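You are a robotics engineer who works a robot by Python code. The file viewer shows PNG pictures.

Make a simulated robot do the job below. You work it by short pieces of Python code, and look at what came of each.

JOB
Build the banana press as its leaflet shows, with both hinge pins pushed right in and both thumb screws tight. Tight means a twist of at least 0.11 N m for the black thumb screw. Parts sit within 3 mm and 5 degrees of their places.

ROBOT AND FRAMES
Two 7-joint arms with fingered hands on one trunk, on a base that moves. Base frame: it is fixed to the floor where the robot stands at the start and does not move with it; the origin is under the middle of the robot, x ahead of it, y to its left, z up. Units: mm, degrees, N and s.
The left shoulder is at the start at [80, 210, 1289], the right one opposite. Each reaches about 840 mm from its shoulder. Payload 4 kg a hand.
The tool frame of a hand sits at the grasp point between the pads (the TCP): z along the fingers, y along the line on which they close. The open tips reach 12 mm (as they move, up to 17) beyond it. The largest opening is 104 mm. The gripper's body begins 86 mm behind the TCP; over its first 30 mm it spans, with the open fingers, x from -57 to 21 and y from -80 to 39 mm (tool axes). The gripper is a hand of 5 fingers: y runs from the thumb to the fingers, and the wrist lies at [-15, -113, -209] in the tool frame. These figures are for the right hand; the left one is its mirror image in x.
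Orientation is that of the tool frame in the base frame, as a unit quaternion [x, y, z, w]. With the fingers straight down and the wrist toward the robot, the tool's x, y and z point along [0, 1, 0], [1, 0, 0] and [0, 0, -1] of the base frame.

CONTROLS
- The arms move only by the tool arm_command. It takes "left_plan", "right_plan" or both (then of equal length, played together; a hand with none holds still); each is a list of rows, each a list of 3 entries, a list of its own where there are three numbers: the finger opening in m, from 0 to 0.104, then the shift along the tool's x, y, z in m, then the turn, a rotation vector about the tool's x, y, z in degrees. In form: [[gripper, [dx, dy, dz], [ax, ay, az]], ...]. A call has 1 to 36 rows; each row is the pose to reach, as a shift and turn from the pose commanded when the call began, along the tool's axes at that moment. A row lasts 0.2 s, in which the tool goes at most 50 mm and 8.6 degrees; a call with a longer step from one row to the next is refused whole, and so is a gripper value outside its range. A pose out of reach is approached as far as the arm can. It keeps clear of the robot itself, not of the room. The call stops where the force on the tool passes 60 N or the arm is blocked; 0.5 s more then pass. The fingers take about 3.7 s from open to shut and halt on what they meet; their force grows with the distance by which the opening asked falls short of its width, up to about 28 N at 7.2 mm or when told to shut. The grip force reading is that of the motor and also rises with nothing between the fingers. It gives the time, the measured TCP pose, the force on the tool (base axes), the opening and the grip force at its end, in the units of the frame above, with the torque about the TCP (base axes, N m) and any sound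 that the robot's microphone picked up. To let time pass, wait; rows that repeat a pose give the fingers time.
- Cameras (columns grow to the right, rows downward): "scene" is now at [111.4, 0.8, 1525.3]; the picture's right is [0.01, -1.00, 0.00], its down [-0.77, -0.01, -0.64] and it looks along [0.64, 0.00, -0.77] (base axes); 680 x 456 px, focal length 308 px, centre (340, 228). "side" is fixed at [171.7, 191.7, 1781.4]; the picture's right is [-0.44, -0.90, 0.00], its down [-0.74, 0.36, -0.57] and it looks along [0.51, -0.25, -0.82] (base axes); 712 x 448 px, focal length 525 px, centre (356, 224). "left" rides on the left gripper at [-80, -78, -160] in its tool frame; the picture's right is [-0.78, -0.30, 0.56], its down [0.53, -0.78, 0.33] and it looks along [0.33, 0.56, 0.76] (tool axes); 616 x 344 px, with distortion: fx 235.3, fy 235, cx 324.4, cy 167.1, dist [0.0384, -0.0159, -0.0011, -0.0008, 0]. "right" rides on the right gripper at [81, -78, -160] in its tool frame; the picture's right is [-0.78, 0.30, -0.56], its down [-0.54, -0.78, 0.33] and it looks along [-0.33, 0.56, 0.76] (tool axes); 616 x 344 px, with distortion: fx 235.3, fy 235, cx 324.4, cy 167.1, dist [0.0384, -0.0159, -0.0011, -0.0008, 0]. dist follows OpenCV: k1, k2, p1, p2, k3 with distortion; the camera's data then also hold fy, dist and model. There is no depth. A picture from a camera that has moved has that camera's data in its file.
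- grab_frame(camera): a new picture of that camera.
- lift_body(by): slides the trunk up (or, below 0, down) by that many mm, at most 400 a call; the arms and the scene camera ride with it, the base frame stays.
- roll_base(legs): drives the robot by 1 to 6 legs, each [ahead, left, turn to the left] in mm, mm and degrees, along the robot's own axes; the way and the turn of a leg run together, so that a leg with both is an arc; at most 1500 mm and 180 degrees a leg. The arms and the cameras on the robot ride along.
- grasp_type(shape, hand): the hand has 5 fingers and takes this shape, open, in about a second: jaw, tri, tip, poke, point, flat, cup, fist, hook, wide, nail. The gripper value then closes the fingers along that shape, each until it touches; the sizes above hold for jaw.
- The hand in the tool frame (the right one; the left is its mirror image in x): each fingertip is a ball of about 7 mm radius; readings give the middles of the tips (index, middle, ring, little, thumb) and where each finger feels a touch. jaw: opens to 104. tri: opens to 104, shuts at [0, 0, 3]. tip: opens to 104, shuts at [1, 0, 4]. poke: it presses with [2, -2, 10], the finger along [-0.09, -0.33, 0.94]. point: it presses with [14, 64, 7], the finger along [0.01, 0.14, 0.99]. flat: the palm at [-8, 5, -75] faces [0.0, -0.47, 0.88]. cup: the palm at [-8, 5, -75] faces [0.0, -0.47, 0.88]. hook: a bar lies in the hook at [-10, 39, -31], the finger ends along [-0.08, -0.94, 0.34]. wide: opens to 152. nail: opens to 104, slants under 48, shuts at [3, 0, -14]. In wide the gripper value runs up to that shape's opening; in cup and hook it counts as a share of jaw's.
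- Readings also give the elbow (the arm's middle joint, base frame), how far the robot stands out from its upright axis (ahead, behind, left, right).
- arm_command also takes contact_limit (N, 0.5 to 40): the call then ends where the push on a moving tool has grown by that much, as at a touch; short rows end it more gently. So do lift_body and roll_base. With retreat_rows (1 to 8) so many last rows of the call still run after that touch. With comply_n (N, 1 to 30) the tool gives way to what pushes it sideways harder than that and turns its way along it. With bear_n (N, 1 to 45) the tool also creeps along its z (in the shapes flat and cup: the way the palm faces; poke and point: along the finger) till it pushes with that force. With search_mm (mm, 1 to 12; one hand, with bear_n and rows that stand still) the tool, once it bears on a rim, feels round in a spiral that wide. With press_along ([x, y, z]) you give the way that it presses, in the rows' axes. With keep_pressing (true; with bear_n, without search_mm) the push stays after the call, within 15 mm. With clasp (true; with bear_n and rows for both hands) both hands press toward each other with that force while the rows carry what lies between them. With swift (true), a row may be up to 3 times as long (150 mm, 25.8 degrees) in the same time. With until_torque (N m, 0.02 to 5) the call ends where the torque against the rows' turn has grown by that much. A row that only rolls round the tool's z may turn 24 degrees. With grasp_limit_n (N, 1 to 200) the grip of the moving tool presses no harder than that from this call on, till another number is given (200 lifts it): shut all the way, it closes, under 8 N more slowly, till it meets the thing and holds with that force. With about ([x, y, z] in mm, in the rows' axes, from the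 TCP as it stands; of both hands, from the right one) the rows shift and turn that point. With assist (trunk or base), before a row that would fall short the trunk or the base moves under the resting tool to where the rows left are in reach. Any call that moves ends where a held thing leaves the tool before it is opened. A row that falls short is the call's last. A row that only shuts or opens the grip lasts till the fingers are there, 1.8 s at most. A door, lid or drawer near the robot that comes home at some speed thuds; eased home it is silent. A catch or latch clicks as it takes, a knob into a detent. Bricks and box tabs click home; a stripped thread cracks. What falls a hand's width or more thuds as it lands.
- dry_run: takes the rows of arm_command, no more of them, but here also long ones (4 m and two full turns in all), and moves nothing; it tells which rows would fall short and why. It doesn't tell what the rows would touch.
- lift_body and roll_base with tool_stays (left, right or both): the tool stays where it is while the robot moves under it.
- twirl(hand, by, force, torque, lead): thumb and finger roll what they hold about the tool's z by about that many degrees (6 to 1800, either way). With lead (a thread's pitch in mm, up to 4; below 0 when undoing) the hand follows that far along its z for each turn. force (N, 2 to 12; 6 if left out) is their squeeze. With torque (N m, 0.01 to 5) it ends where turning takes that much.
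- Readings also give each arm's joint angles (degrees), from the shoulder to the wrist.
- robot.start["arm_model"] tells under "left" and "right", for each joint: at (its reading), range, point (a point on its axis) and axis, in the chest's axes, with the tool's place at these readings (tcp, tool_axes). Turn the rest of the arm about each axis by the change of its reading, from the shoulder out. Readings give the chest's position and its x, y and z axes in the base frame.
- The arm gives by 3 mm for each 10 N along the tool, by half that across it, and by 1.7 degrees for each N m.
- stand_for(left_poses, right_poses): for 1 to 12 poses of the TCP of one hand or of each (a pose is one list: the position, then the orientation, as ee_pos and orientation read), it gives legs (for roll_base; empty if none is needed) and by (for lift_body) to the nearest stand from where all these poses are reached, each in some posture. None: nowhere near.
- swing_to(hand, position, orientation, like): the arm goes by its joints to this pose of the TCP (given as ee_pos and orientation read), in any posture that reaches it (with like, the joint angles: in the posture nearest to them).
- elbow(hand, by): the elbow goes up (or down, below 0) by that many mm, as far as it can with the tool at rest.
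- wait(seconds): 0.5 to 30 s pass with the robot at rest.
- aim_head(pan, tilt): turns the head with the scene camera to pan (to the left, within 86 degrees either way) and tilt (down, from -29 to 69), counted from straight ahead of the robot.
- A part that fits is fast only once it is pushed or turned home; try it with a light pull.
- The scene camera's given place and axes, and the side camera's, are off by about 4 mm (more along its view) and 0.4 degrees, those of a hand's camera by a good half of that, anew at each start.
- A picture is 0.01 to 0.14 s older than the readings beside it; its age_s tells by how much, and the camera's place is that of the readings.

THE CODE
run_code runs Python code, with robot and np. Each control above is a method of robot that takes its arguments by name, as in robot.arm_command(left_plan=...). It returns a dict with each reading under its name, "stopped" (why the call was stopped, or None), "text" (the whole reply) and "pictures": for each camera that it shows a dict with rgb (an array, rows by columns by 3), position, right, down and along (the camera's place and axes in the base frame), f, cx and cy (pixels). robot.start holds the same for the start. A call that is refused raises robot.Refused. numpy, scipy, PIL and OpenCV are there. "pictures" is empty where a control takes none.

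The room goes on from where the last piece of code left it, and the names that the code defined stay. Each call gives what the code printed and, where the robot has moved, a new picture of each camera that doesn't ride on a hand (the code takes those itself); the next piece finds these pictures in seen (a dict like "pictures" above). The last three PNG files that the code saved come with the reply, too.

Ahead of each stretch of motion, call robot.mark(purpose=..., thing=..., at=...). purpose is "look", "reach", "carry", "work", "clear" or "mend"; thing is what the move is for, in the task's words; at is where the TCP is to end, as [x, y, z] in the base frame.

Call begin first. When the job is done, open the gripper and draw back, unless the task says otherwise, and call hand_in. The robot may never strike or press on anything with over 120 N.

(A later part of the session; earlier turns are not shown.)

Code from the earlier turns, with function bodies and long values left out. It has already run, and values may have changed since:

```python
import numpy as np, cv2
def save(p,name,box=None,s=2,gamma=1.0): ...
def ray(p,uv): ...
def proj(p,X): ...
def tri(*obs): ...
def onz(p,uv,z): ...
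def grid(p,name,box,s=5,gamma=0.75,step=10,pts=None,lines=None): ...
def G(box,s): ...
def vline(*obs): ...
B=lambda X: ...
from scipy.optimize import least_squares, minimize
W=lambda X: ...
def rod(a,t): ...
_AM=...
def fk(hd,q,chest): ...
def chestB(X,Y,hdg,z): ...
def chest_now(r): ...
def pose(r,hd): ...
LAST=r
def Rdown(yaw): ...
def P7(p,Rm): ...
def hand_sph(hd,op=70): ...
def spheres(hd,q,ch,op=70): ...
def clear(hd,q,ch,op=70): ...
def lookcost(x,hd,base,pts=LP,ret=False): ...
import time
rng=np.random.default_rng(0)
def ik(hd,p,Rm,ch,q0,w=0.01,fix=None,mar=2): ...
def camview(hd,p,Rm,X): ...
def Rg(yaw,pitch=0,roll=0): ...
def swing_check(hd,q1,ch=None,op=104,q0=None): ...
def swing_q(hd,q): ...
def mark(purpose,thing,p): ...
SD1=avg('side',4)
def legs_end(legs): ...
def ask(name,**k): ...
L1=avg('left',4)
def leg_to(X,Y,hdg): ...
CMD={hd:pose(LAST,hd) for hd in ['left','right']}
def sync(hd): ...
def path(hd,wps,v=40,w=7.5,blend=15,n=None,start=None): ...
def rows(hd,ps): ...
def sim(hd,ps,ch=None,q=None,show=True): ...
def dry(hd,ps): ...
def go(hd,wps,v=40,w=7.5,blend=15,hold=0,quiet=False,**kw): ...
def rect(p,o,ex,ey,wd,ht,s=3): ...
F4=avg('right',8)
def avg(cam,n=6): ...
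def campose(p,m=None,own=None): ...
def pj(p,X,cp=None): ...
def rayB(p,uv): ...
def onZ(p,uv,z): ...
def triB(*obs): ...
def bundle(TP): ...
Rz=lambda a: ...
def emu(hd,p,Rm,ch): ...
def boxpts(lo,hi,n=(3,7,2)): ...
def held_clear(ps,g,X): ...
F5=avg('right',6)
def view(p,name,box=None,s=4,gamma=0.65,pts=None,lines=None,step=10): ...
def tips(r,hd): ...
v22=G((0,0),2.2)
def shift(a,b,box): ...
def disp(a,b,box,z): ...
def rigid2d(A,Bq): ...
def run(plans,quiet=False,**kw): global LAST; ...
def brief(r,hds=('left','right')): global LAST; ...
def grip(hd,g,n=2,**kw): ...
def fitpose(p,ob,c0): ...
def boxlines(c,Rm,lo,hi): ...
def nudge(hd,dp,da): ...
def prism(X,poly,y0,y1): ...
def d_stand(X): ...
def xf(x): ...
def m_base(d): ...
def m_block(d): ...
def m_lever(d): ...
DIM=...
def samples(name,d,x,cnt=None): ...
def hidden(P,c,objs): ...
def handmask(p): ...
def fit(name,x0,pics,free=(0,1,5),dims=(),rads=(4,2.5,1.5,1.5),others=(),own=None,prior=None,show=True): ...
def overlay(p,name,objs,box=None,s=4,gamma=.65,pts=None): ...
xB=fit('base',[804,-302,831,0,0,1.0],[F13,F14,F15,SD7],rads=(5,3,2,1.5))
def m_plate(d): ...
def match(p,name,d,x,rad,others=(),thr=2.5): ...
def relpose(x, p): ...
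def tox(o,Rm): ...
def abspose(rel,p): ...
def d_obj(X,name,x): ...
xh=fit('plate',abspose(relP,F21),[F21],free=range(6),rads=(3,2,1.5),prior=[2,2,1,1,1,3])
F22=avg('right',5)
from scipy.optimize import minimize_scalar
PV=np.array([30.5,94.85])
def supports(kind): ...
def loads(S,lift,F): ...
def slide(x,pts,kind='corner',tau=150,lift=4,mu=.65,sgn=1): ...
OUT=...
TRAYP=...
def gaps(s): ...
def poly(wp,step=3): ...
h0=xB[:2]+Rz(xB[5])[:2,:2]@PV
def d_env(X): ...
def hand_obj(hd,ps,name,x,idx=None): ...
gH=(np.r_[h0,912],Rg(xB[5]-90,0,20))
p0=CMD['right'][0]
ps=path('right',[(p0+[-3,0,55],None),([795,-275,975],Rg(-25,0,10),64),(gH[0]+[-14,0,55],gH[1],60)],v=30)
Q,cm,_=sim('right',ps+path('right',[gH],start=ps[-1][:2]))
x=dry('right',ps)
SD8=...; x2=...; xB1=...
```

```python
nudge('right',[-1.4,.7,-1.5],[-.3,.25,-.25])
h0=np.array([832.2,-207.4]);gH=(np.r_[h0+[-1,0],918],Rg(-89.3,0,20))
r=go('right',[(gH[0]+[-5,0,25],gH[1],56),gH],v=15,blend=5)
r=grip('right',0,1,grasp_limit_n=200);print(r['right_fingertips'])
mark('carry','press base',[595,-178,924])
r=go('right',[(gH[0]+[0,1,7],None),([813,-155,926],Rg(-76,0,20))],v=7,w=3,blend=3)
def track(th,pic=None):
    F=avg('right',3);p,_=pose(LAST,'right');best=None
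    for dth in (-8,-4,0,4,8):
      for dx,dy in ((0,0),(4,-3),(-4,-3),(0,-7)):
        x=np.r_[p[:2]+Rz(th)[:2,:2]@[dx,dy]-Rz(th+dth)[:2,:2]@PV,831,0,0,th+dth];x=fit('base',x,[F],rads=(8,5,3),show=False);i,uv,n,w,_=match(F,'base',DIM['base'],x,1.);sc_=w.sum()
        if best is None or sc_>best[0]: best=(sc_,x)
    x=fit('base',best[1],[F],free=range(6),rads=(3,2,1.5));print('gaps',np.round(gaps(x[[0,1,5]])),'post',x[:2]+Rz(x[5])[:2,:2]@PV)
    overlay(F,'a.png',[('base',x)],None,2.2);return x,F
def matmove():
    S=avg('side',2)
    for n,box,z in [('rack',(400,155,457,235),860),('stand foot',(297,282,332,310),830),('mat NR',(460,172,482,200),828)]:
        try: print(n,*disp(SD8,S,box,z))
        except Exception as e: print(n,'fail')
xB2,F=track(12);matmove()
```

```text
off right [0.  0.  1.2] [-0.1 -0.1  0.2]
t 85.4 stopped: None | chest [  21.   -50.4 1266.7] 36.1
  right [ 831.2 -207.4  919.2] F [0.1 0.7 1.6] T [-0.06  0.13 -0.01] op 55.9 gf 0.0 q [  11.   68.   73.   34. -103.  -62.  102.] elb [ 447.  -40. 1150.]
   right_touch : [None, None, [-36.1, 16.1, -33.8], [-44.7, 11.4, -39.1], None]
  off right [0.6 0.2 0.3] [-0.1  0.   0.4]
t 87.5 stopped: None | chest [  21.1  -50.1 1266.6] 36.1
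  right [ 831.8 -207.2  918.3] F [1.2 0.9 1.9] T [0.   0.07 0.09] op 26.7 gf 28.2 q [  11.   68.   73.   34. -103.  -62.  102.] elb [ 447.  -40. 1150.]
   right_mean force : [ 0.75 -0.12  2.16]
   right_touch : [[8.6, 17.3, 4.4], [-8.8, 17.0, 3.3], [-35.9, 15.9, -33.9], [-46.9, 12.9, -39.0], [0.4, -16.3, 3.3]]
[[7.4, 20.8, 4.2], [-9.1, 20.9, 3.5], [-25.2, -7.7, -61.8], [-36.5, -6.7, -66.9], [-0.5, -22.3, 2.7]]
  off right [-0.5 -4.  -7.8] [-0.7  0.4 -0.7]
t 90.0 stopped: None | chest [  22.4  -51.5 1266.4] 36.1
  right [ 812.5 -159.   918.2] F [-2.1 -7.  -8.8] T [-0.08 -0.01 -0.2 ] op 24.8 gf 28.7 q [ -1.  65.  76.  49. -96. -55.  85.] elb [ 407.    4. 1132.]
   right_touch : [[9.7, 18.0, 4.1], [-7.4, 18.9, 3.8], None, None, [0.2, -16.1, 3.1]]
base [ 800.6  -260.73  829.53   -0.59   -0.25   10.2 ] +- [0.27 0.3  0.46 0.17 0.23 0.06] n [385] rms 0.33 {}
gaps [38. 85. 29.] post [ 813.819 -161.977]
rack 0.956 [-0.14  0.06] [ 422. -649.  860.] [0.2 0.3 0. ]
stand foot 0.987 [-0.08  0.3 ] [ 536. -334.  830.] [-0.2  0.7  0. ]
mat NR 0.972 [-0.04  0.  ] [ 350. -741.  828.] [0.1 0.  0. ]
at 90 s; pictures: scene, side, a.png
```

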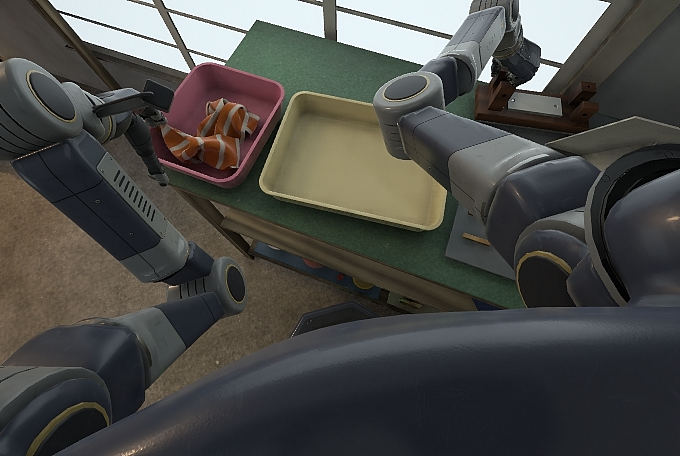

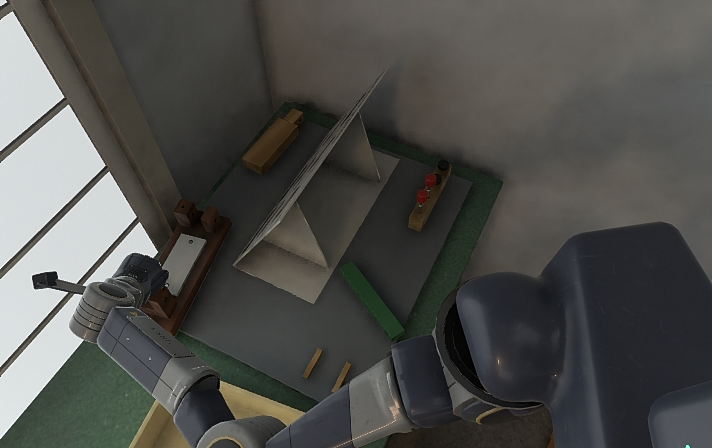

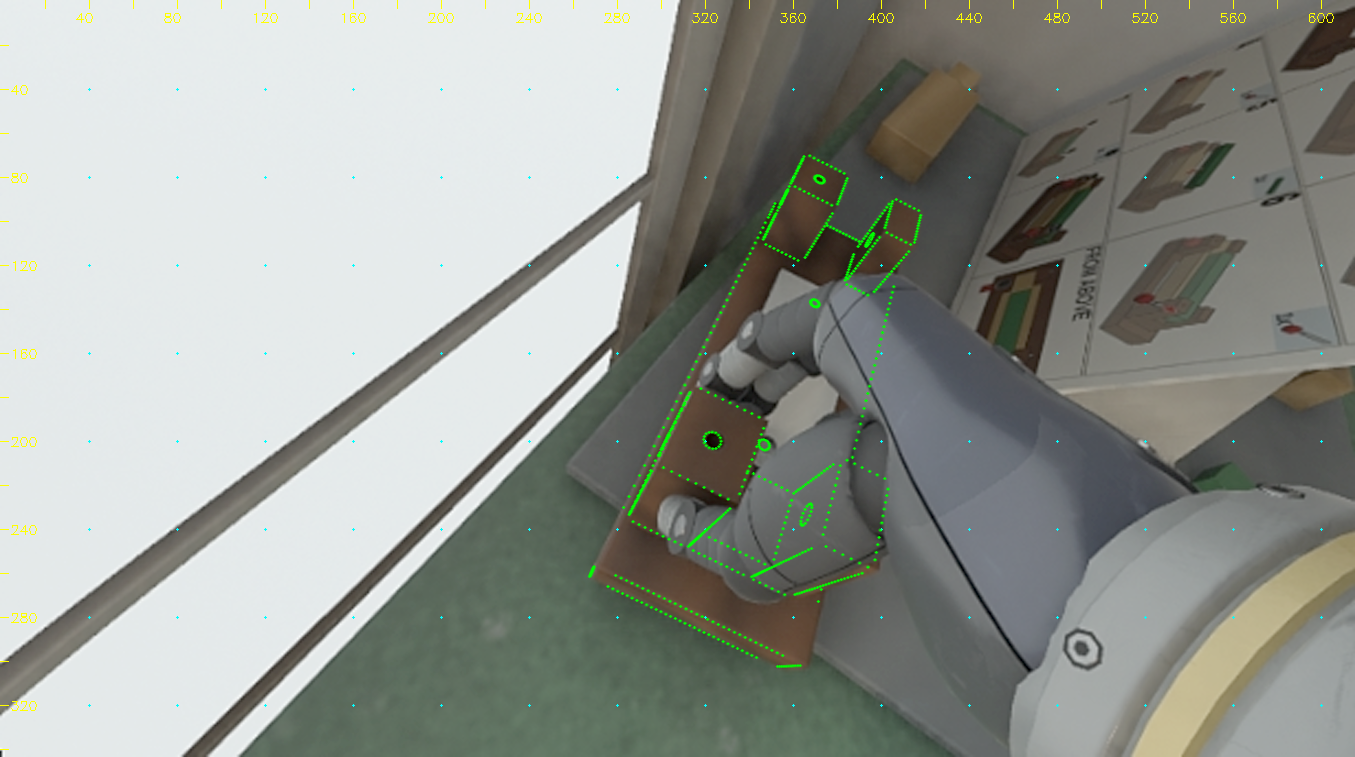

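```python
for kind,tau,lift in (('corner',100,7),('corner',200,6),('uni',0,4)):
    print(kind,tau,lift,slide(xB,poly([xB[:2]+Rz(xB[5])[:2,:2]@PV,[813.8,-162]]),kind,tau,lift,.8)[-1].round(1))
    o=slide(xB2,poly([[813.8,-162],[785,-115],[750,-102],[710,-116],[655,-150],[595,-175]]),kind,tau,lift,.8);g=np.array([gaps(s) for s in o]);print('  end',o[-1,:3].round(),'theta',o[::10,2].round(),'gaps',g.min(0).round())
ps=path('right',[([785,-111,926],Rg(-66,0,20)),([748,-100,926],Rg(-55,0,20))],v=9,w=3,blend=8);Q,cm,_=sim('right',ps)
r=run({'right':ps})
xB3,F=track(31);matmove()
```

```text
corner 100 7 [ 798.1 -260.4    8.8    6.4]
  end [ 671. -239.   68.] theta [11. 16. 21. 28. 35. 42. 49. 56. 63.] gaps [ 4.  9. 24.]
corner 200 6 [ 799.9 -260.7    9.8    6.9]
  end [ 673. -237.   70.] theta [11. 16. 22. 29. 36. 43. 51. 58. 65.] gaps [10.  9. 20.]
uni 0 4 [ 808.7 -261.5   14.9    8.8]
  end [ 694. -189.  100.] theta [11. 20. 29. 41. 51. 61. 71. 82. 93.] gaps [ 39.   8. -10.]
sim rows 12 err 0.1 clear(stand,wall,rwall,bench) [138.  74. 582.  77.] q end [-21.  63.  87.  76. -73. -46.  47.]
  off right [-0.3 -3.9 -8. ] [-0.2  0.4 -0.4]
t 92.7 stopped: None | chest [  21.3  -51.2 1265.3] 36.1
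  right [ 747.7 -103.9  918. ] F [ -0.5  -4.1 -11.8] T [-0.09 -0.01 -0.2 ] op 24.1 gf 28.8 q [-21.  64.  89.  76. -75. -44.  47.] elb [ 334.   62. 1131.]
   right_touch : [[7.6, 18.4, 3.5], [-8.7, 17.8, 3.7], None, None, [0.4, -18.2, 3.2]]
base [ 772.2  -202.93  828.25   -0.86   -0.01   31.2 ] +- [0.26 0.27 0.39 0.13 0.22 0.05] n [389] rms 0.36 {}
gaps [53. 24. 18.] post [ 749.158 -106.002]
rack 0.946 [-0.21  0.06] [ 422. -649.  860.] [0.4 0.4 0. ]
stand foot 0.979 [-0.14  0.47] [ 536. -334.  830.] [-0.3  1.   0. ]
mat NR 0.965 [-0.11  0.01] [ 350. -741.  828.] [0.2 0.1 0. ]
at 93 s; pictures: scene, side, a.png
```

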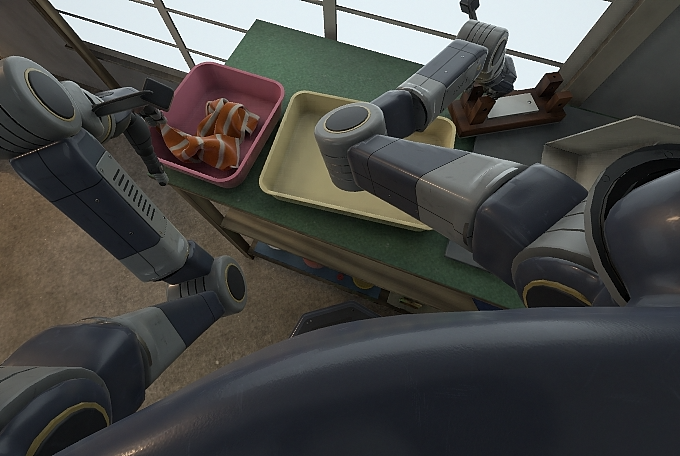

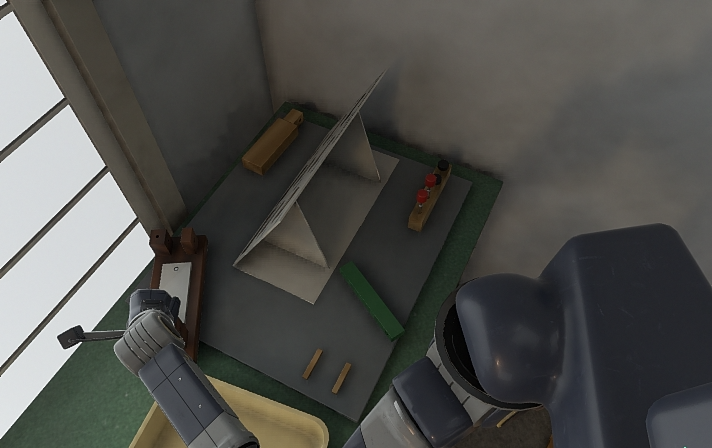

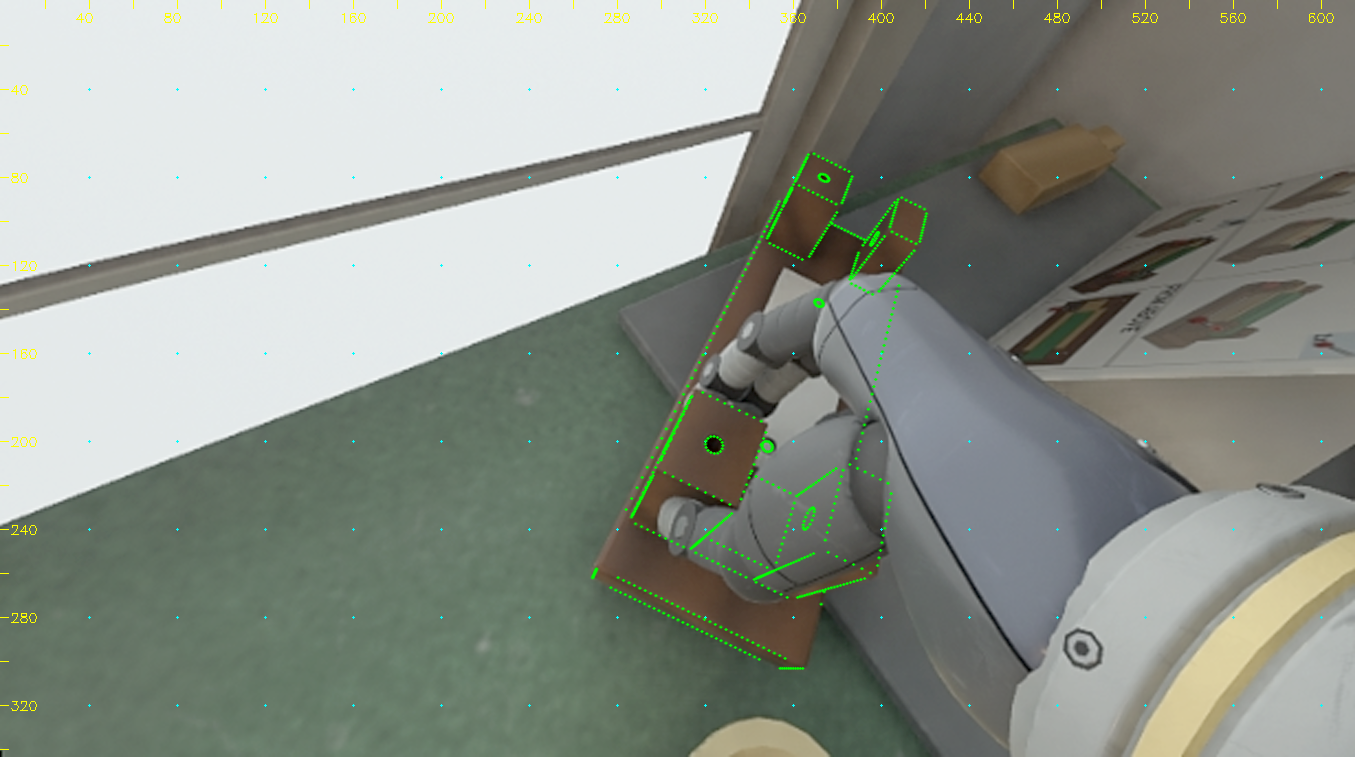

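```python
print([onZ(F,v22(*u),882).round() for u in ((757,717),(700,748),(822,750))])
wp=[[749,-106],[716,-116],[680,-136],[648,-152],[595,-175]]
for kind,tau,lift in (('corner',200,8),('corner',300,8)):
    o=slide(xB3,poly(wp),kind,tau,lift,.7);g=np.array([gaps(s) for s in o]);print('  end',o[-1,:3].round(),'theta',o[::7,2].round(),'gaps',g.min(0).round())
ps=path('right',[([714,-114,929],Rg(-45,0,20)),([677,-134,929],Rg(-34,0,20)),([645,-150,929],Rg(-25,0,20))],v=9,w=3,blend=8);Q,cm,_=sim('right',ps)
r=run({'right':ps})
xB4,F=track(59);matmove()
```

```text
[array([666., -79., 882.]), array([672., -58., 882.]), array([644., -92., 882.])]
  end [ 675. -234.   72.] theta [32. 37. 42. 47. 52. 57. 62. 67.] gaps [15.  9. 19.]
  end [ 676. -233.   72.] theta [32. 37. 42. 47. 52. 58. 63. 68.] gaps [18.  9. 19.]
sim rows 14 err 0.1 clear(stand,wall,rwall,bench) [ 78. 141. 571.  78.] q end [-25.  48.  93. 105. -20. -67. -15.]
  off right [-0.1 -1.6 -0.5] [ 0.1  0.  -0.3]
t 95.9 stopped: None | chest [  21.2  -51.6 1265.5] 36.1
  right [ 644.9 -151.6  928.5] F [  1.7  -3.2 -12.9] T [ 0.02  0.05 -0.23] op 24.7 gf 27.9 q [-25.  50.  95. 106. -20. -67. -17.] elb [ 302.   37. 1075.]
   right_touch : [[7.2, 18.5, 4.5], [-9.9, 16.8, 3.7], None, None, [-0.9, -16.8, 3.1]]
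base [ 712.91 -223.96  833.53    1.47   -0.92   61.52] +- [0.3  0.25 0.42 0.14 0.19 0.05] n [400] rms 0.37 {}
gaps [28. 19. 48.] post [ 644.081 -151.919]
rack 0.954 [-0.2   0.14] [ 422. -649.  860.] [0.2 0.6 0. ]
stand foot 0.981 [0.12 0.3 ] [ 536. -334.  830.] [-0.5  0.5  0. ]
mat NR 0.972 [-0.15  0.05] [ 350. -741.  828.] [0.3 0.3 0. ]
at 96 s; pictures: scene, side, a.png
```

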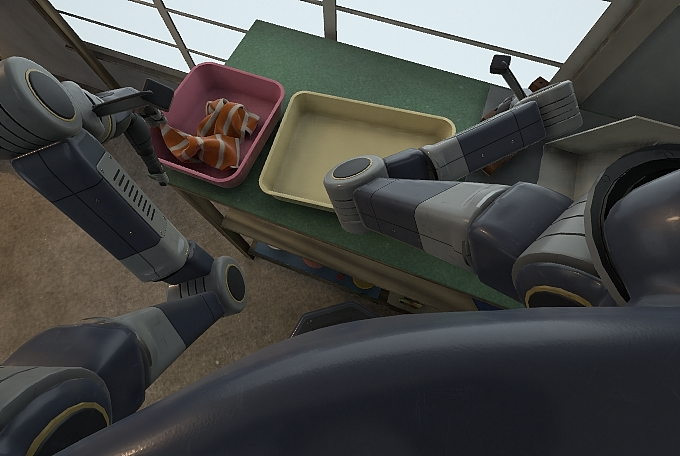

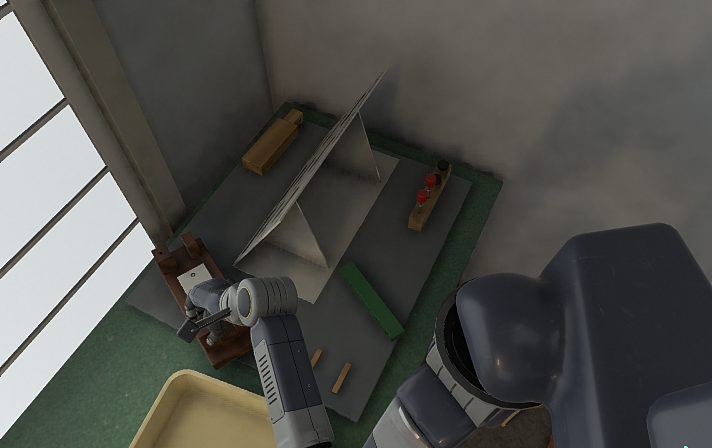

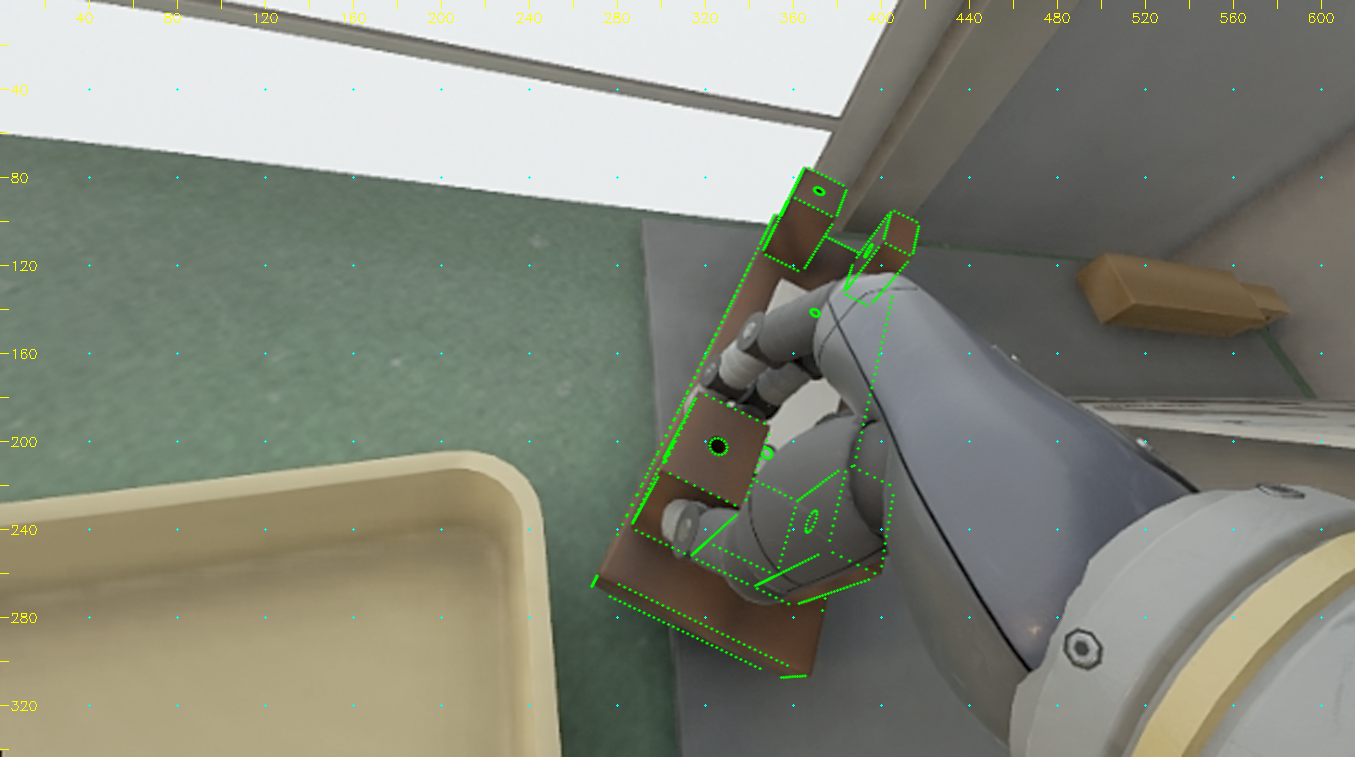

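```python
o=slide(xB4,poly([[644,-152],[620,-170],[605,-188]]),'corner',300,8,.7);print(o[-1],np.array([gaps(s) for s in o]).min(0))
ps=path('right',[([620,-168,928],Rg(-17,0,20)),([605,-187,925],Rg(-12,0,20)),([605,-188,918.5],Rg(-14,0,20))],v=7,w=3,blend=4);Q,cm,_=sim('right',ps)
r=run({'right':ps})
mark('clear','press base',[605,-188,965])
r=grip('right',56,1)
xB5,F=track(74);matmove()
```

```text
[ 688.289 -242.678   74.541    2.961] [13.745 20.444 49.278]
sim rows 10 err 0.0 clear(stand,wall,rwall,bench) [ 43. 229. 516.  70.] q end [-18.  43.  96. 109.  -6. -81. -33.]
  off right [-0.6 -1.1  1.3] [ 0.  -0.2  0.3]
t 98.3 stopped: None | chest [  20.5  -50.4 1266.1] 36.1
  right [ 604.4 -189.1  919.8] F [ 0.7 -0.7 -3.2] T [-0.02  0.03 -0.01] op 24.9 gf 28.1 q [-17.  42.  96. 109.  -5. -82. -34.] elb [ 314.   -2. 1047.]
   right_touch : [[7.7, 17.0, 3.9], [-9.8, 15.9, 3.5], None, None, [-2.6, -17.1, 3.0]]
  off right [-0.7 -3.1  2.7] [ 0.  -0.2  0.3]
t 101.9 stopped: None | chest [  20.1  -50.3 1265.9] 36.1
  right [ 604.3 -191.1  921.2] F [ 0.2  0.1 -0.1] T [-0.02  0.01  0.03] op 56.0 gf 0.0 q [-16.  42.  96. 109.  -5. -82. -33.] elb [ 315.   -2. 1047.]
   right_mean force : [-0.12 -0.25 -1.58]
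base [ 689.78 -243.6   829.03   -0.43   -0.43   75.96] +- [0.27 0.2  0.37 0.14 0.16 0.05] n [445] rms 0.3 {}
gaps [14. 60. 70.] post [ 605.166 -190.991]
rack 0.942 [-0.17  0.07] [ 422. -649.  860.] [ 0.3  0.3 -0. ]
stand foot 0.696 [-19.11  -6.68] [ 536. -334.  830.] [41.8  4.2 -0. ]
mat NR 0.97 [-0.1   0.04] [ 350. -741.  828.] [ 0.2  0.2 -0. ]
at 102 s; pictures: scene, side, a.png
```

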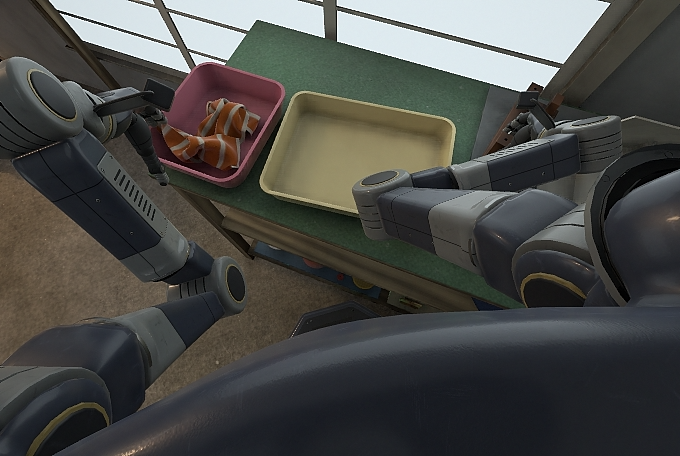

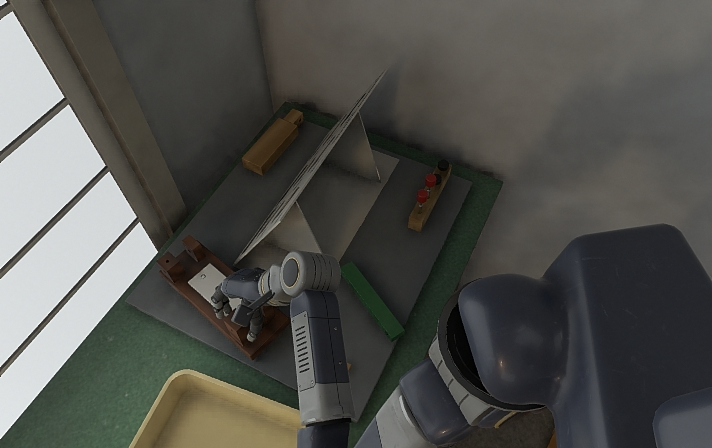

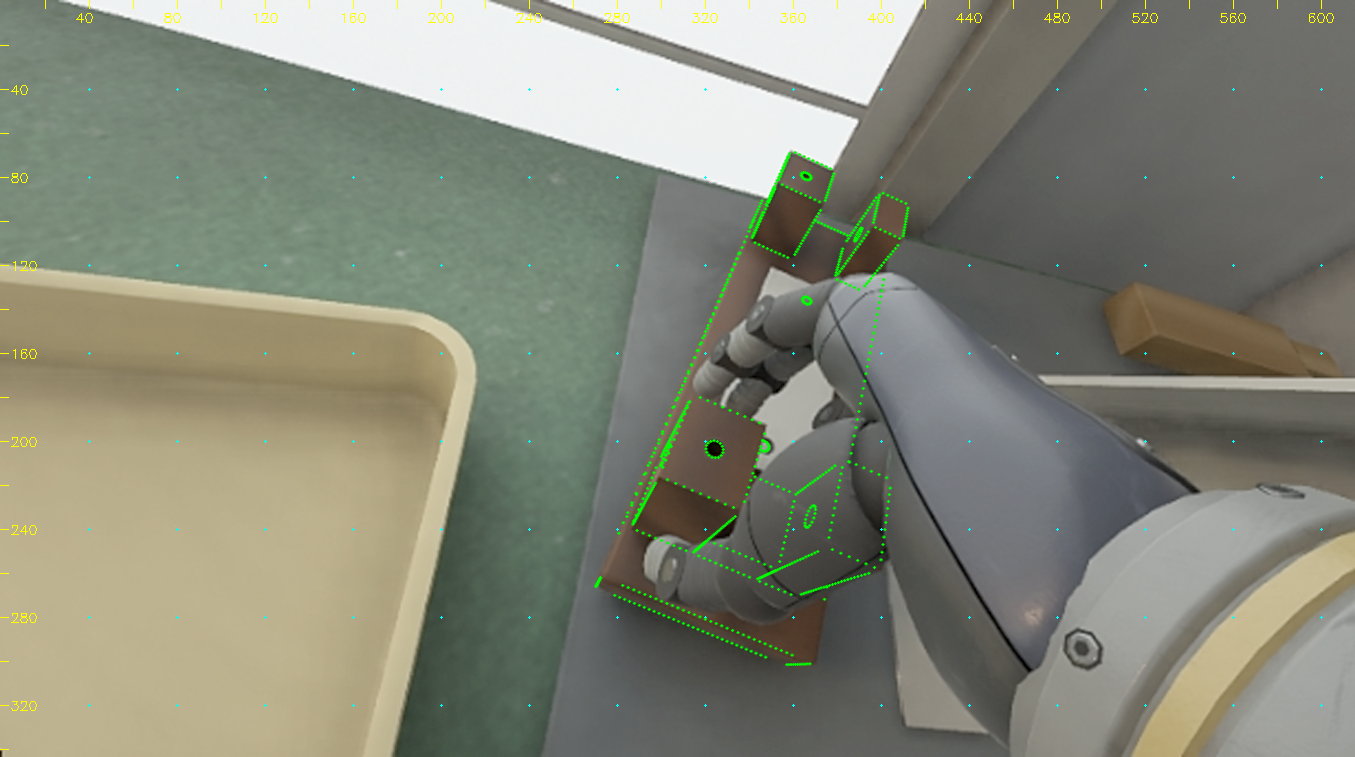

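```python
xK=fit('block',[819,-708,830,0,0,-3.4],[SD8,F4],free=(0,1,5),rads=(1,),show=False)
xK0=fit('block',[819,-708.5,830,0,0,-3.4],[SD1,F4,L1,F5],free=(0,1,5),dims=['w','l','h','tw','tl','th'],rads=(3,2,1.5))
xK=fit('block',xK0+[-3,0,0,0,0,.4],[SD8],rads=(3,2,1.5))
overlay(SD8,'a.png',[('block',xK)],(230,95,320,185),10)
oK,RK=xf(xK)
def opt_grasp(pt,base,n=8,show=True):
    best=None;rg=_AM['right']['rng']
    def parts(x):
        ch=chestB(base[0],base[1],base[2],x[7]*5+1265);C,rr,p,Rm,P=spheres('right',x[:7],ch,68);return C,rr,p,Rm,P
    def con(x):
        C,rr,p,Rm,P=parts(x);cl=d_env(C)-rr[:,None];y=RK.T@Rm[:,1]
        return np.r_[cl[:,0]-x[8],cl[:,1].min()-3,cl[:,3].min(),(0.34-abs(y[1]))*100,(0.2-abs(y[2]))*100,y[0]*100]
    for i in range(n):
        x0=np.r_[np.array([60,78,130,20,-110,-30,-40])+rng.normal(0,12,7),0,0];x0[:7]=np.clip(x0[:7],rg[:,0]+4,rg[:,1]-4)
        s=minimize(lambda x:-x[8],x0,method='SLSQP',bounds=[(a+3,b-3) for a,b in rg]+[(-40,35),(-200,60)],constraints=[dict(type='ineq',fun=con),dict(type='eq',fun=lambda x:parts(x)[2]-pt)],options=dict(maxiter=80))
        if con(s.x).min()>-.5 and np.linalg.norm(parts(s.x)[2]-pt)<.5 and(best is None or s.x[8]>best[8]): best=s.x
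    if best is not None and show:
        C,rr,p,Rm,P=parts(best);print(pt.round(),'clear',best[8].round(1),'q',best[:7].round(),'z',round(best[7]*5+1265),'wrist',P[5].round(),'y',Rm[:,1].round(2),'z',Rm[:,2].round(2))
    return best
t0=time.time()
for base in [(20.5,-50.5,36.1),(30,-66,36.1)]:
    for dy in (0,50,120):
        b=opt_grasp(oK+RK@[0,DIM['block']['l']-12+dy,21],base,3)
print(time.time()-t0)
```

```text
block [ 819.3  -709.32  830.      0.      0.     -3.3 ] +- [0.81 1.25 0.15] n [283, 218, 255, 194] rms 0.22 {'w': (27.85, 0.15), 'l': (153.53, 0.64), 'h': (29.4, 0.56), 'tw': (15.02, 0.26), 'tl': (43.29, 0.86), 'th': (29.88, 0.75)}
block [ 817.52 -707.29  830.      0.      0.     -2.91] +- [0.32 0.39 0.24] n [281] rms 0.21 {}
[ 825. -566.  851.] clear -29.4 q [ 73.  86. -69.  11.  60. -46.  -4.] z 1065 wrist [ 709. -489. 1045.] y [ 0.92 -0.38  0.11] z [ 0.03 -0.23 -0.97]
[ 827. -516.  851.] clear 16.3 q [  40.   82.  101.   22. -161.  -38.   -2.] z 1065 wrist [ 761. -320.  970.] y [ 0.98 -0.19 -0.1 ] z [-0.21 -0.87 -0.45]
[ 831. -446.  851.] clear 48.8 q [  28.   87.  112.   41. -153.  -23.  -11.] z 1093 wrist [ 735. -281.  994.] y [ 1.   -0.07 -0.05] z [-0.08 -0.79 -0.6 ]
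[ 825. -566.  851.] clear -19.8 q [  59.   84.  144.   20. -150.  -19.  -30.] z 1178 wrist [ 712. -461. 1033.] y [ 0.99 -0.13  0.06] z [-0.01 -0.5  -0.87]
[ 827. -516.  851.] clear -2.3 q [  54.   84.  144.   22. -147.  -23.  -40.] z 1197 wrist [ 726. -423. 1046.] y [ 1.    0.02 -0.08] z [-0.05 -0.52 -0.85]
[ 831. -446.  851.] clear 49.3 q [  25.   85.  109.   45. -146.  -22.  -14.] z 1108 wrist [ 735. -284.  997.] y [ 1.   -0.07 -0.05] z [-0.08 -0.78 -0.62]
6.285998106002808
at 102 s; pictures: a.png
```

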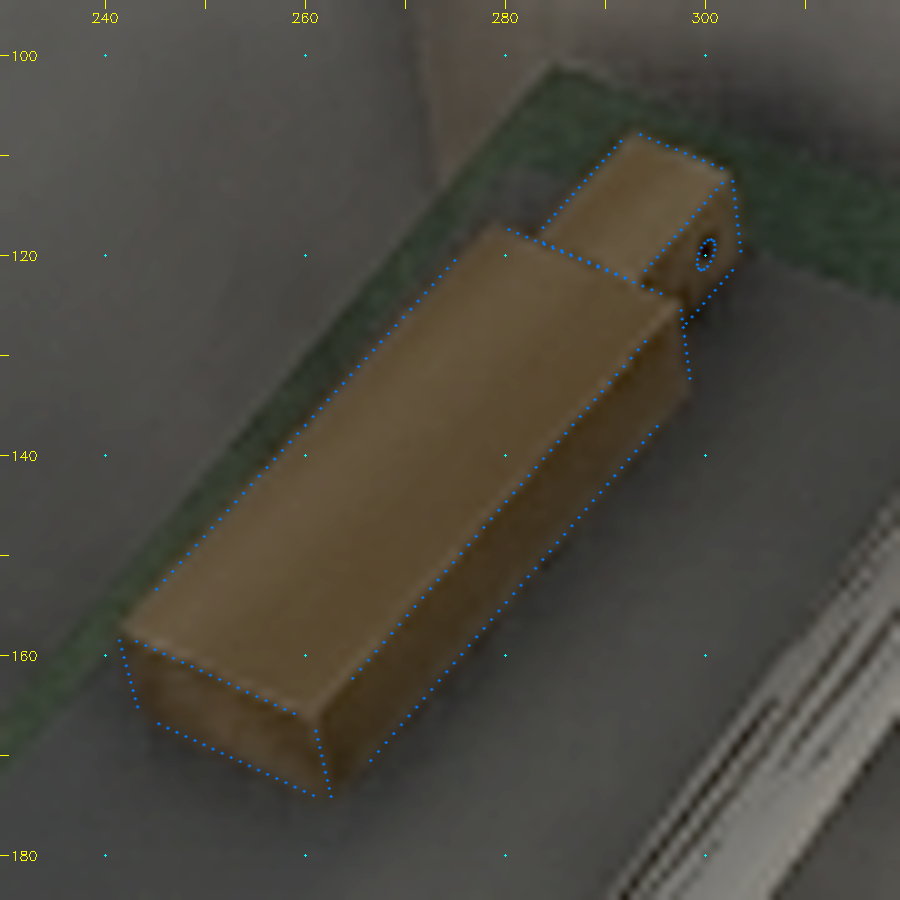

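```python
SHAPE={'left':'jaw','right':'tri'}
_hs=hand_sph
def hand_sph(hd,op=70):
    S=_hs('right',op);sh=SHAPE[hd]
    if sh in('tri','tip','point'):
        S[2]=[-25,-7,-55,9];S[3]=[-38,-7,-60,9];S[9]=[-40,14,-43,13]
    if sh in('tip','point'): S[1]=[-9,-7,-52,9];S[8]=[-14,16,-42,13]
    if sh=='point': S[0]=[14,63,0,7];S[7]=[12,57,-38,10];S[4]=[0,-25,-35,10];S[5]=[0,-40,-50,13];S[10]=[8,32,-75,18]
    if hd=='left': S[:,0]*=-1
    return S
def spheres(hd,q,ch,op=70):
    p,Rm,P=fk(hd,q,ch);S=hand_sph(hd,op)
    C=[p+S[:,:3]@Rm.T,np.linspace(P[1],P[3],6),np.linspace(P[3],P[5],16)[1:]]
    return np.vstack(C),np.r_[S[:,3],[50]*5,60,[42]*7,[36]*7,44],p,Rm,P
def opt_tip(pt,base,x0s,zr=(-60,35)):
    rg=_AM['right']['rng'];out=[]
    def parts(x): return spheres('right',x[:7],chestB(base[0],base[1],base[2],x[7]*5+1265),68)
    def con(x):
        C,rr,p,Rm,P=parts(x);cl=d_env(C)-rr[:,None];return np.r_[cl[:,0]-x[8],cl[:,1].min()-8,cl[1:,3].min()-30]
    for x0 in x0s:
        s=minimize(lambda x:-x[8],np.array(x0,float),method='SLSQP',bounds=[(a+5,b-5) for a,b in rg]+[zr,(-200,60)],constraints=[dict(type='ineq',fun=con),dict(type='eq',fun=lambda x:parts(x)[0][0]-pt)],options=dict(maxiter=100))
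        C,rr,p,Rm,P=parts(s.x)
        if con(s.x).min()>-.5 and np.linalg.norm(C[0]-pt)<.5:
            out.append(s.x);print(pt.round(),'clear',s.x[8].round(1),'q',s.x[:7].round(),'z',round(s.x[7]*5+1265),'elbow',P[3].round(),'wrist',P[5].round(),'y',Rm[:,1].round(2),'z',Rm[:,2].round(2))
    return out
SHAPE['right']='point'
for base in [(20.5,-50.5,36.1),(29,-64,36.1)]:
  for bx in (-12,0):
    o=opt_tip(oK+RK@[bx,DIM['block']['l']-10,36],base,[[60,78,130,20,-130,-30,0,-5,0],[40,82,101,22,-161,-38,30,-40,0],[60,78,130,20,-130,-30,90,-5,0]])
SHAPE['right']='tri'
```

```text
[ 813. -563.  866.] clear 20.4 q [  61.   82.  142.   19. -152.  -35.    2.] z 1249 elbow [ 483. -289. 1222.] wrist [ 690. -464. 1091.] y [ 0.82 -0.56 -0.09] z [-0.18 -0.11 -0.98]
[ 813. -563.  866.] clear 25.6 q [  40.   86.   94.   21. -159.  -63.   47.] z 1028 elbow [ 506. -174. 1009.] wrist [ 769. -317.  980.] y [ 0.52 -0.78  0.34] z [-0.34 -0.56 -0.76]
[ 813. -563.  866.] clear 20.4 q [  61.   82.  142.   19. -135.  -38.   91.] z 1249 elbow [ 483. -289. 1222.] wrist [ 690. -464. 1091.] y [-0.26 -0.76 -0.59] z [ 0.72  0.25 -0.65]
[ 825. -564.  866.] clear 13.4 q [  62.   81.  142.   18. -148.  -32.    2.] z 1247 elbow [ 482. -292. 1216.] wrist [ 687. -467. 1084.] y [ 0.81 -0.58 -0.04] z [-0.11 -0.08 -0.99]
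[ 825. -564.  866.] clear 23.3 q [  40.   86.   93.   20. -159.  -61.   43.] z 1020 elbow [ 506. -177. 1001.] wrist [ 771. -317.  976.] y [ 0.58 -0.74  0.34] z [-0.34 -0.6  -0.73]
[ 825. -564.  866.] clear 13.4 q [  62.   81.  142.   18. -129.  -35.   90.] z 1247 elbow [ 482. -292. 1216.] wrist [ 687. -467. 1084.] y [-0.24 -0.74 -0.63] z [ 0.77  0.25 -0.58]
[ 813. -563.  866.] clear 32.2 q [  60.   81.  142.   21. -150.  -35.    1.] z 1267 elbow [ 494. -296. 1237.] wrist [ 695. -470. 1097.] y [ 0.81 -0.57 -0.12] z [-0.2  -0.08 -0.98]
[ 813. -563.  866.] clear 30.8 q [  36.   86.   94.   26. -159.  -63.   46.] z 1028 elbow [ 514. -167. 1007.] wrist [ 774. -315.  977.] y [ 0.52 -0.78  0.34] z [-0.36 -0.57 -0.74]
[ 813. -563.  866.] clear 32.2 q [  60.   81.  142.   21. -132.  -38.   92.] z 1267 elbow [ 494. -296. 1237.] wrist [ 695. -470. 1097.] y [-0.29 -0.73 -0.62] z [ 0.72  0.25 -0.64]
[ 825. -564.  866.] clear 25.6 q [  60.   81.  142.   21. -149.  -33.    2.] z 1258 elbow [ 494. -296. 1229.] wrist [ 698. -469. 1091.] y [ 0.82 -0.57 -0.08] z [-0.16 -0.09 -0.98]
[ 825. -564.  866.] clear 28.8 q [  36.   86.   92.   25. -159.  -61.   42.] z 1020 elbow [ 514. -170.  999.] wrist [ 776. -315.  973.] y [ 0.59 -0.74  0.33] z [-0.36 -0.61 -0.71]
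[ 825. -564.  866.] clear 25.6 q [  60.   81.  142.   21. -131.  -36.   91.] z 1258 elbow [ 494. -296. 1229.] wrist [ 698. -469. 1091.] y [-0.26 -0.75 -0.61] z [ 0.74  0.26 -0.62]
at 102 s; pictures: none, as the robot has not moved
```

```python
SHAPE['right']='jaw'
c,Rc=chest_now(LAST)
for z in (1265,1180):
  ch=chestB(20.5,-50.5,36.1,z)
  for Y in (-370,-400,-430):
    for roll in (0,-15,-30):
        row=[]
        for q3 in (90,115,138):
            q,e=ik('right',np.array([815,Y,848.]),Rg(0,6,roll),ch,[45,75,q3,35,-100,-30,-30],fix={2:q3});row.append((float(clear('right',q,ch,72).min(0)[0].round()),round(float(e),1)))
        print(z,Y,roll,row,q.round())
print('place')
for z in (1265,1180):
  ch=chestB(20.5,-50.5,36.1,z)
  for pitch in (0,6):
    for roll in (0,-15,-30):
        row=[]
        for q3 in (90,115,138):
            q,e=ik('right',np.array([715,-212,889.]),Rg(90,pitch,roll),ch,[20,75,q3,55,10,-60,-150],fix={2:q3});cl=clear('right',q,ch,72)[:,0];row.append((float(cl.min().round()),int(cl.argmin()),round(float(e),1),round(q[6])))
        print(z,pitch,roll,row,q.round())
SHAPE['right']='tri'
```

```text
1265 -370 0 [(-9.0, 0.0), (-0.0, 0.0), (6.0, 0.0)] [  54.   75.  138.   12. -114.  -40.  -40.]
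1265 -370 -15 [(34.0, 0.0), (38.0, 0.0), (38.0, 0.0)] [  44.   79.  138.   26. -125.  -27.  -38.]
1265 -370 -30 [(42.0, 0.0), (42.0, 0.0), (42.0, 0.0)] [  37.   78.  138.   30. -157.  -19.  -12.]
1265 -400 0 [(-15.0, 4.0), (-9.0, 4.0), (-5.0, 4.0)] [  60.   72.  138.    4. -117.  -42.  -38.]
1265 -400 -15 [(7.0, 0.0), (14.0, 0.0), (17.0, 0.0)] [  49.   77.  138.   19. -127.  -30.  -37.]
1265 -400 -30 [(41.0, 0.0), (42.0, 0.0), (42.0, 0.0)] [  41.   77.  138.   26. -154.  -20.  -17.]
1265 -430 0 [(-19.0, 13.1), (-12.0, 13.1), (-8.0, 13.1)] [  62.   72.  138.    4. -116.  -41.  -41.]
1265 -430 -15 [(-13.0, 0.0), (-5.0, 0.0), (0.0, 0.0)] [  56.   74.  138.    9. -132.  -33.  -34.]
1265 -430 -30 [(20.0, 0.0), (21.0, 0.0), (20.0, 0.0)] [  46.   76.  138.   21. -153.  -21.  -21.]
1180 -370 0 [(0.0, 0.0), (6.0, 0.0), (9.0, 0.0)] [  48.   90.  138.   30. -110.  -44.  -47.]
1180 -370 -15 [(39.0, 0.0), (42.0, 0.0), (42.0, 0.0)] [  40.   92.  138.   39. -122.  -31.  -44.]
1180 -370 -30 [(42.0, 0.0), (42.0, 0.0), (42.0, 0.0)] [  33.   92.  138.   44. -147.  -21.  -27.]
1180 -400 0 [(-23.0, 0.0), (-14.0, 0.0), (-3.0, 0.0)] [  54.   87.  138.   22. -113.  -46.  -45.]
1180 -400 -15 [(21.0, 0.0), (24.0, 0.0), (21.0, 0.0)] [  44.   91.  138.   34. -122.  -33.  -46.]
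1180 -400 -30 [(42.0, 0.0), (42.0, 0.0), (42.0, 0.0)] [  37.   91.  138.   41. -143.  -21.  -32.]
1180 -430 0 [(-34.0, 0.0), (-26.0, 0.0), (-19.0, 0.0)] [  60.   83.  138.   10. -117.  -50.  -40.]
1180 -430 -15 [(-5.0, 0.0), (1.0, 0.0), (5.0, 0.0)] [  49.   89.  138.   28. -123.  -35.  -46.]
1180 -430 -30 [(27.0, 0.0), (33.0, 0.0), (29.0, 0.0)] [  41.   90.  138.   37. -141.  -22.  -36.]
place
1265 0 0 [(6.0, 17, 0.0, -124), (6.0, 17, 0.0, -127), (6.0, 17, 0.0, -128)] [  42.   84.  138.   30.  -99.  -83. -128.]
1265 0 -15 [(-6.0, 17, 0.0, -142), (-6.0, 17, 0.0, -150), (-6.0, 17, 0.0, -153)] [  36.   90.  138.   52.  -86.  -75. -153.]
1265 0 -30 [(-11.0, 39, 0.0, -155), (-11.0, 39, 0.0, -168), (-9.0, 39, 1.6, -170)] [  25.   82.  120.   66.  -53.  -83. -170.]
1265 6 0 [(20.0, 17, 0.0, -124), (20.0, 17, 0.0, -127), (20.0, 17, 0.0, -127)] [  38.   86.  138.   34. -103.  -79. -127.]
1265 6 -15 [(6.0, 17, 0.0, -142), (6.0, 17, 0.0, -150), (6.0, 17, 0.0, -152)] [  32.   92.  138.   56.  -89.  -69. -152.]
1265 6 -30 [(-4.0, 39, 0.0, -155), (-4.0, 39, 0.0, -169), (-2.0, 39, 1.7, -170)] [  21.   82.  118.   69.  -53.  -79. -170.]
1180 0 0 [(6.0, 17, 0.0, -124), (6.0, 17, 0.0, -127), (6.0, 17, 0.0, -127)] [  39.   96.  138.   40. -102.  -88. -127.]
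1180 0 -15 [(-6.0, 17, 0.0, -140), (-6.0, 17, 0.0, -148), (-6.0, 17, 0.0, -150)] [  34.  103.  138.   60.  -93.  -79. -150.]
1180 0 -30 [(-11.0, 39, 0.0, -153), (-11.0, 39, 0.0, -167), (-9.0, 39, 1.7, -170)] [  27.  100.  128.   74.  -71.  -81. -170.]
1180 6 0 [(20.0, 17, 0.0, -124), (20.0, 17, 0.0, -127), (20.0, 17, 0.0, -126)] [  36.   98.  138.   43. -107.  -84. -126.]
1180 6 -15 [(6.0, 17, 0.0, -141), (6.0, 17, 0.0, -148), (6.0, 17, 0.0, -149)] [  31.  105.  138.   63.  -97.  -73. -149.]
1180 6 -30 [(-4.0, 39, 0.0, -155), (-4.0, 39, 0.0, -168), (-1.0, 39, 2.2, -170)] [  23.  101.  126.   76.  -72.  -77. -170.]
at 102 s; pictures: none, as the robot has not moved
```

```python
SHAPE['right']='jaw'
ch=chestB(20.5,-50.5,36.1,1265)
for cx,cy,th in [(700,-208,90),(720,-206,90),(720,-203,95),(730,-206,88),(730,-200,95)]:
    row=[]
    for pitch,roll in ((0,-12),(6,-12),(6,-20)):
        p=np.array([cx,cy,889.])+Rz(th)@[0,-12,0];q,e=ik('right',p,Rg(th,pitch,roll),ch,[30,80,115,45,-80,-70,-140],fix={2:115});cl=clear('right',q,ch,72)[:,0];row.append((float(cl.min().round()),round(float(e),1),round(q[6])))
    print(cx,cy,th,row)
SHAPE['right']='tri'
print('left hand')
for hdg in (-45,-60,-78):
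  for z in (1265,1350):
    ch=chestB(20.5,-50.5,hdg,z);o=np.array([722,-205,830.]);row=[]
    for n,p,Rm in [('pinL0',o+[105,145,59],Rg(0,0,-40)),('pinL1',o+[105,55,59],Rg(0,0,-40)),('pinT0',o+[-95,145,84],Rg(0,0,-40)),('scrL',o+[105,31,110],Rg(-10)),('scrT',o+[-95,31,135],Rg(-10)),('rack pin',np.array([421,-636,927.]),Rg(-70,0,50)),('rack scr',np.array([421,-735,885.]),Rg(-72))]:
        q,e=ik('left',p,Rm,ch,[np.degrees(np.arctan2(p[1]+50,p[0]-240))-hdg,50,0,70,0,-70,0]);row.append(f"{n} {q.round().astype(int).tolist()} e{e:.0f} c{clear('left',q,ch,30).min(0)[:3].min():.0f}")
    print(hdg,z,*row,sep='\n    ')
```

```text
700 -208 90 [(-5.0, 0.0, -146), (10.0, 0.0, -146), (17.0, 0.0, -157)]
720 -206 90 [(-3.0, 0.0, -142), (13.0, 0.0, -142), (11.0, 0.0, -153)]
720 -203 95 [(-7.0, 0.0, -143), (9.0, 0.0, -144), (3.0, 0.0, -155)]
730 -206 88 [(2.0, 0.0, -139), (18.0, 0.0, -138), (14.0, 0.0, -150)]
730 -200 95 [(1.0, 0.0, -141), (15.0, 0.0, -141), (5.0, 0.0, -153)]
left hand
-45
    1265
    pinL0 [43, 44, 18, 44, 34, -58, -12] e0 c32
    pinL1 [33, 44, 17, 44, 30, -50, -2] e0 c32
    pinT0 [47, 6, 6, 100, 39, -71, 3] e0 c232
    scrL [26, 55, -2, 45, -6, -64, 12] e0 c28
    scrT [17, 26, -4, 99, -12, -90, 19] e0 c58
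    rack pin [-41, 70, -39, 4, -26, -52, 30] e38 c116
    rack scr [-30, 70, -19, 4, 11, -24, 10] e90 c97
-45
    1350
    pinL0 [45, 48, 25, 21, 38, -45, -30] e0 c32
    pinL1 [34, 48, 24, 21, 37, -37, -22] e0 c32
    pinT0 [48, 2, 6, 87, 44, -58, -9] e0 c232
    scrL [25, 53, -2, 33, -7, -49, 14] e0 c28
    scrT [17, 17, -5, 92, -13, -75, 23] e0 c58
    rack pin [-40, 63, -46, 4, -24, -44, 39] e61 c120
    rack scr [-29, 64, -25, 4, 12, -17, 15] e117 c114
-60
    1265
    pinL0 [63, 42, 19, 47, 35, -64, -16] e0 c32
    pinL1 [53, 40, 18, 51, 32, -57, -6] e0 c32
    pinT0 [69, 5, 12, 101, 44, -78, -5] e0 c232
    scrL [45, 48, -1, 57, -3, -69, 5] e0 c28
    scrT [37, 19, -2, 108, -8, -92, 12] e0 c58
    rack pin [-29, 69, -32, 4, -33, -61, 30] e1 c109
    rack scr [-15, 71, -10, 4, 5, -31, 8] e43 c54
-60
    1350
    pinL0 [65, 45, 25, 27, 39, -52, -33] e0 c32
    pinL1 [54, 42, 23, 32, 39, -45, -23] e0 c32
    pinT0 [69, 2, 11, 87, 48, -67, -18] e0 c232
    scrL [45, 44, -1, 47, -3, -55, 6] e0 c28
    scrT [38, 10, -3, 101, -9, -74, 15] e0 c58
    rack pin [-28, 62, -39, 4, -31, -53, 39] e24 c114
    rack scr [-15, 63, -17, 4, 8, -21, 12] e69 c76
-78
    1265
    pinL0 [89, 47, 22, 40, 35, -68, -25] e0 c32
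    pinL1 [78, 41, 21, 49, 34, -63, -14] e0 c32
    pinT0 [93, 11, 20, 95, 46, -88, -15] e0 c232
    scrL [70, 45, 1, 62, 1, -71, -4] e0 c28
    scrT [63, 15, 3, 113, -2, -92, 0] e0 c58
    rack pin [-2, 47, -25, 47, -40, -76, 17] e0 c108
    rack scr [4, 65, 0, 16, -1, -44, 2] e0 c17
-78
    1350
    pinL0 [93, 51, 28, 15, 36, -55, -42] e0 c32
    pinL1 [80, 43, 25, 29, 38, -51, -31] e0 c32
    pinT0 [91, 8, 21, 81, 48, -77, -27] e0 c232
    scrL [71, 41, 1, 53, 2, -57, -4] e0 c28
    scrT [63, 5, 3, 105, -1, -74, 1] e0 c58
    rack pin [-4, 48, -29, 29, -41, -67, 32] e0 c108
    rack scr [4, 63, -5, 4, 2, -27, 4] e17 c30
at 102 s; pictures: none, as the robot has not moved
```

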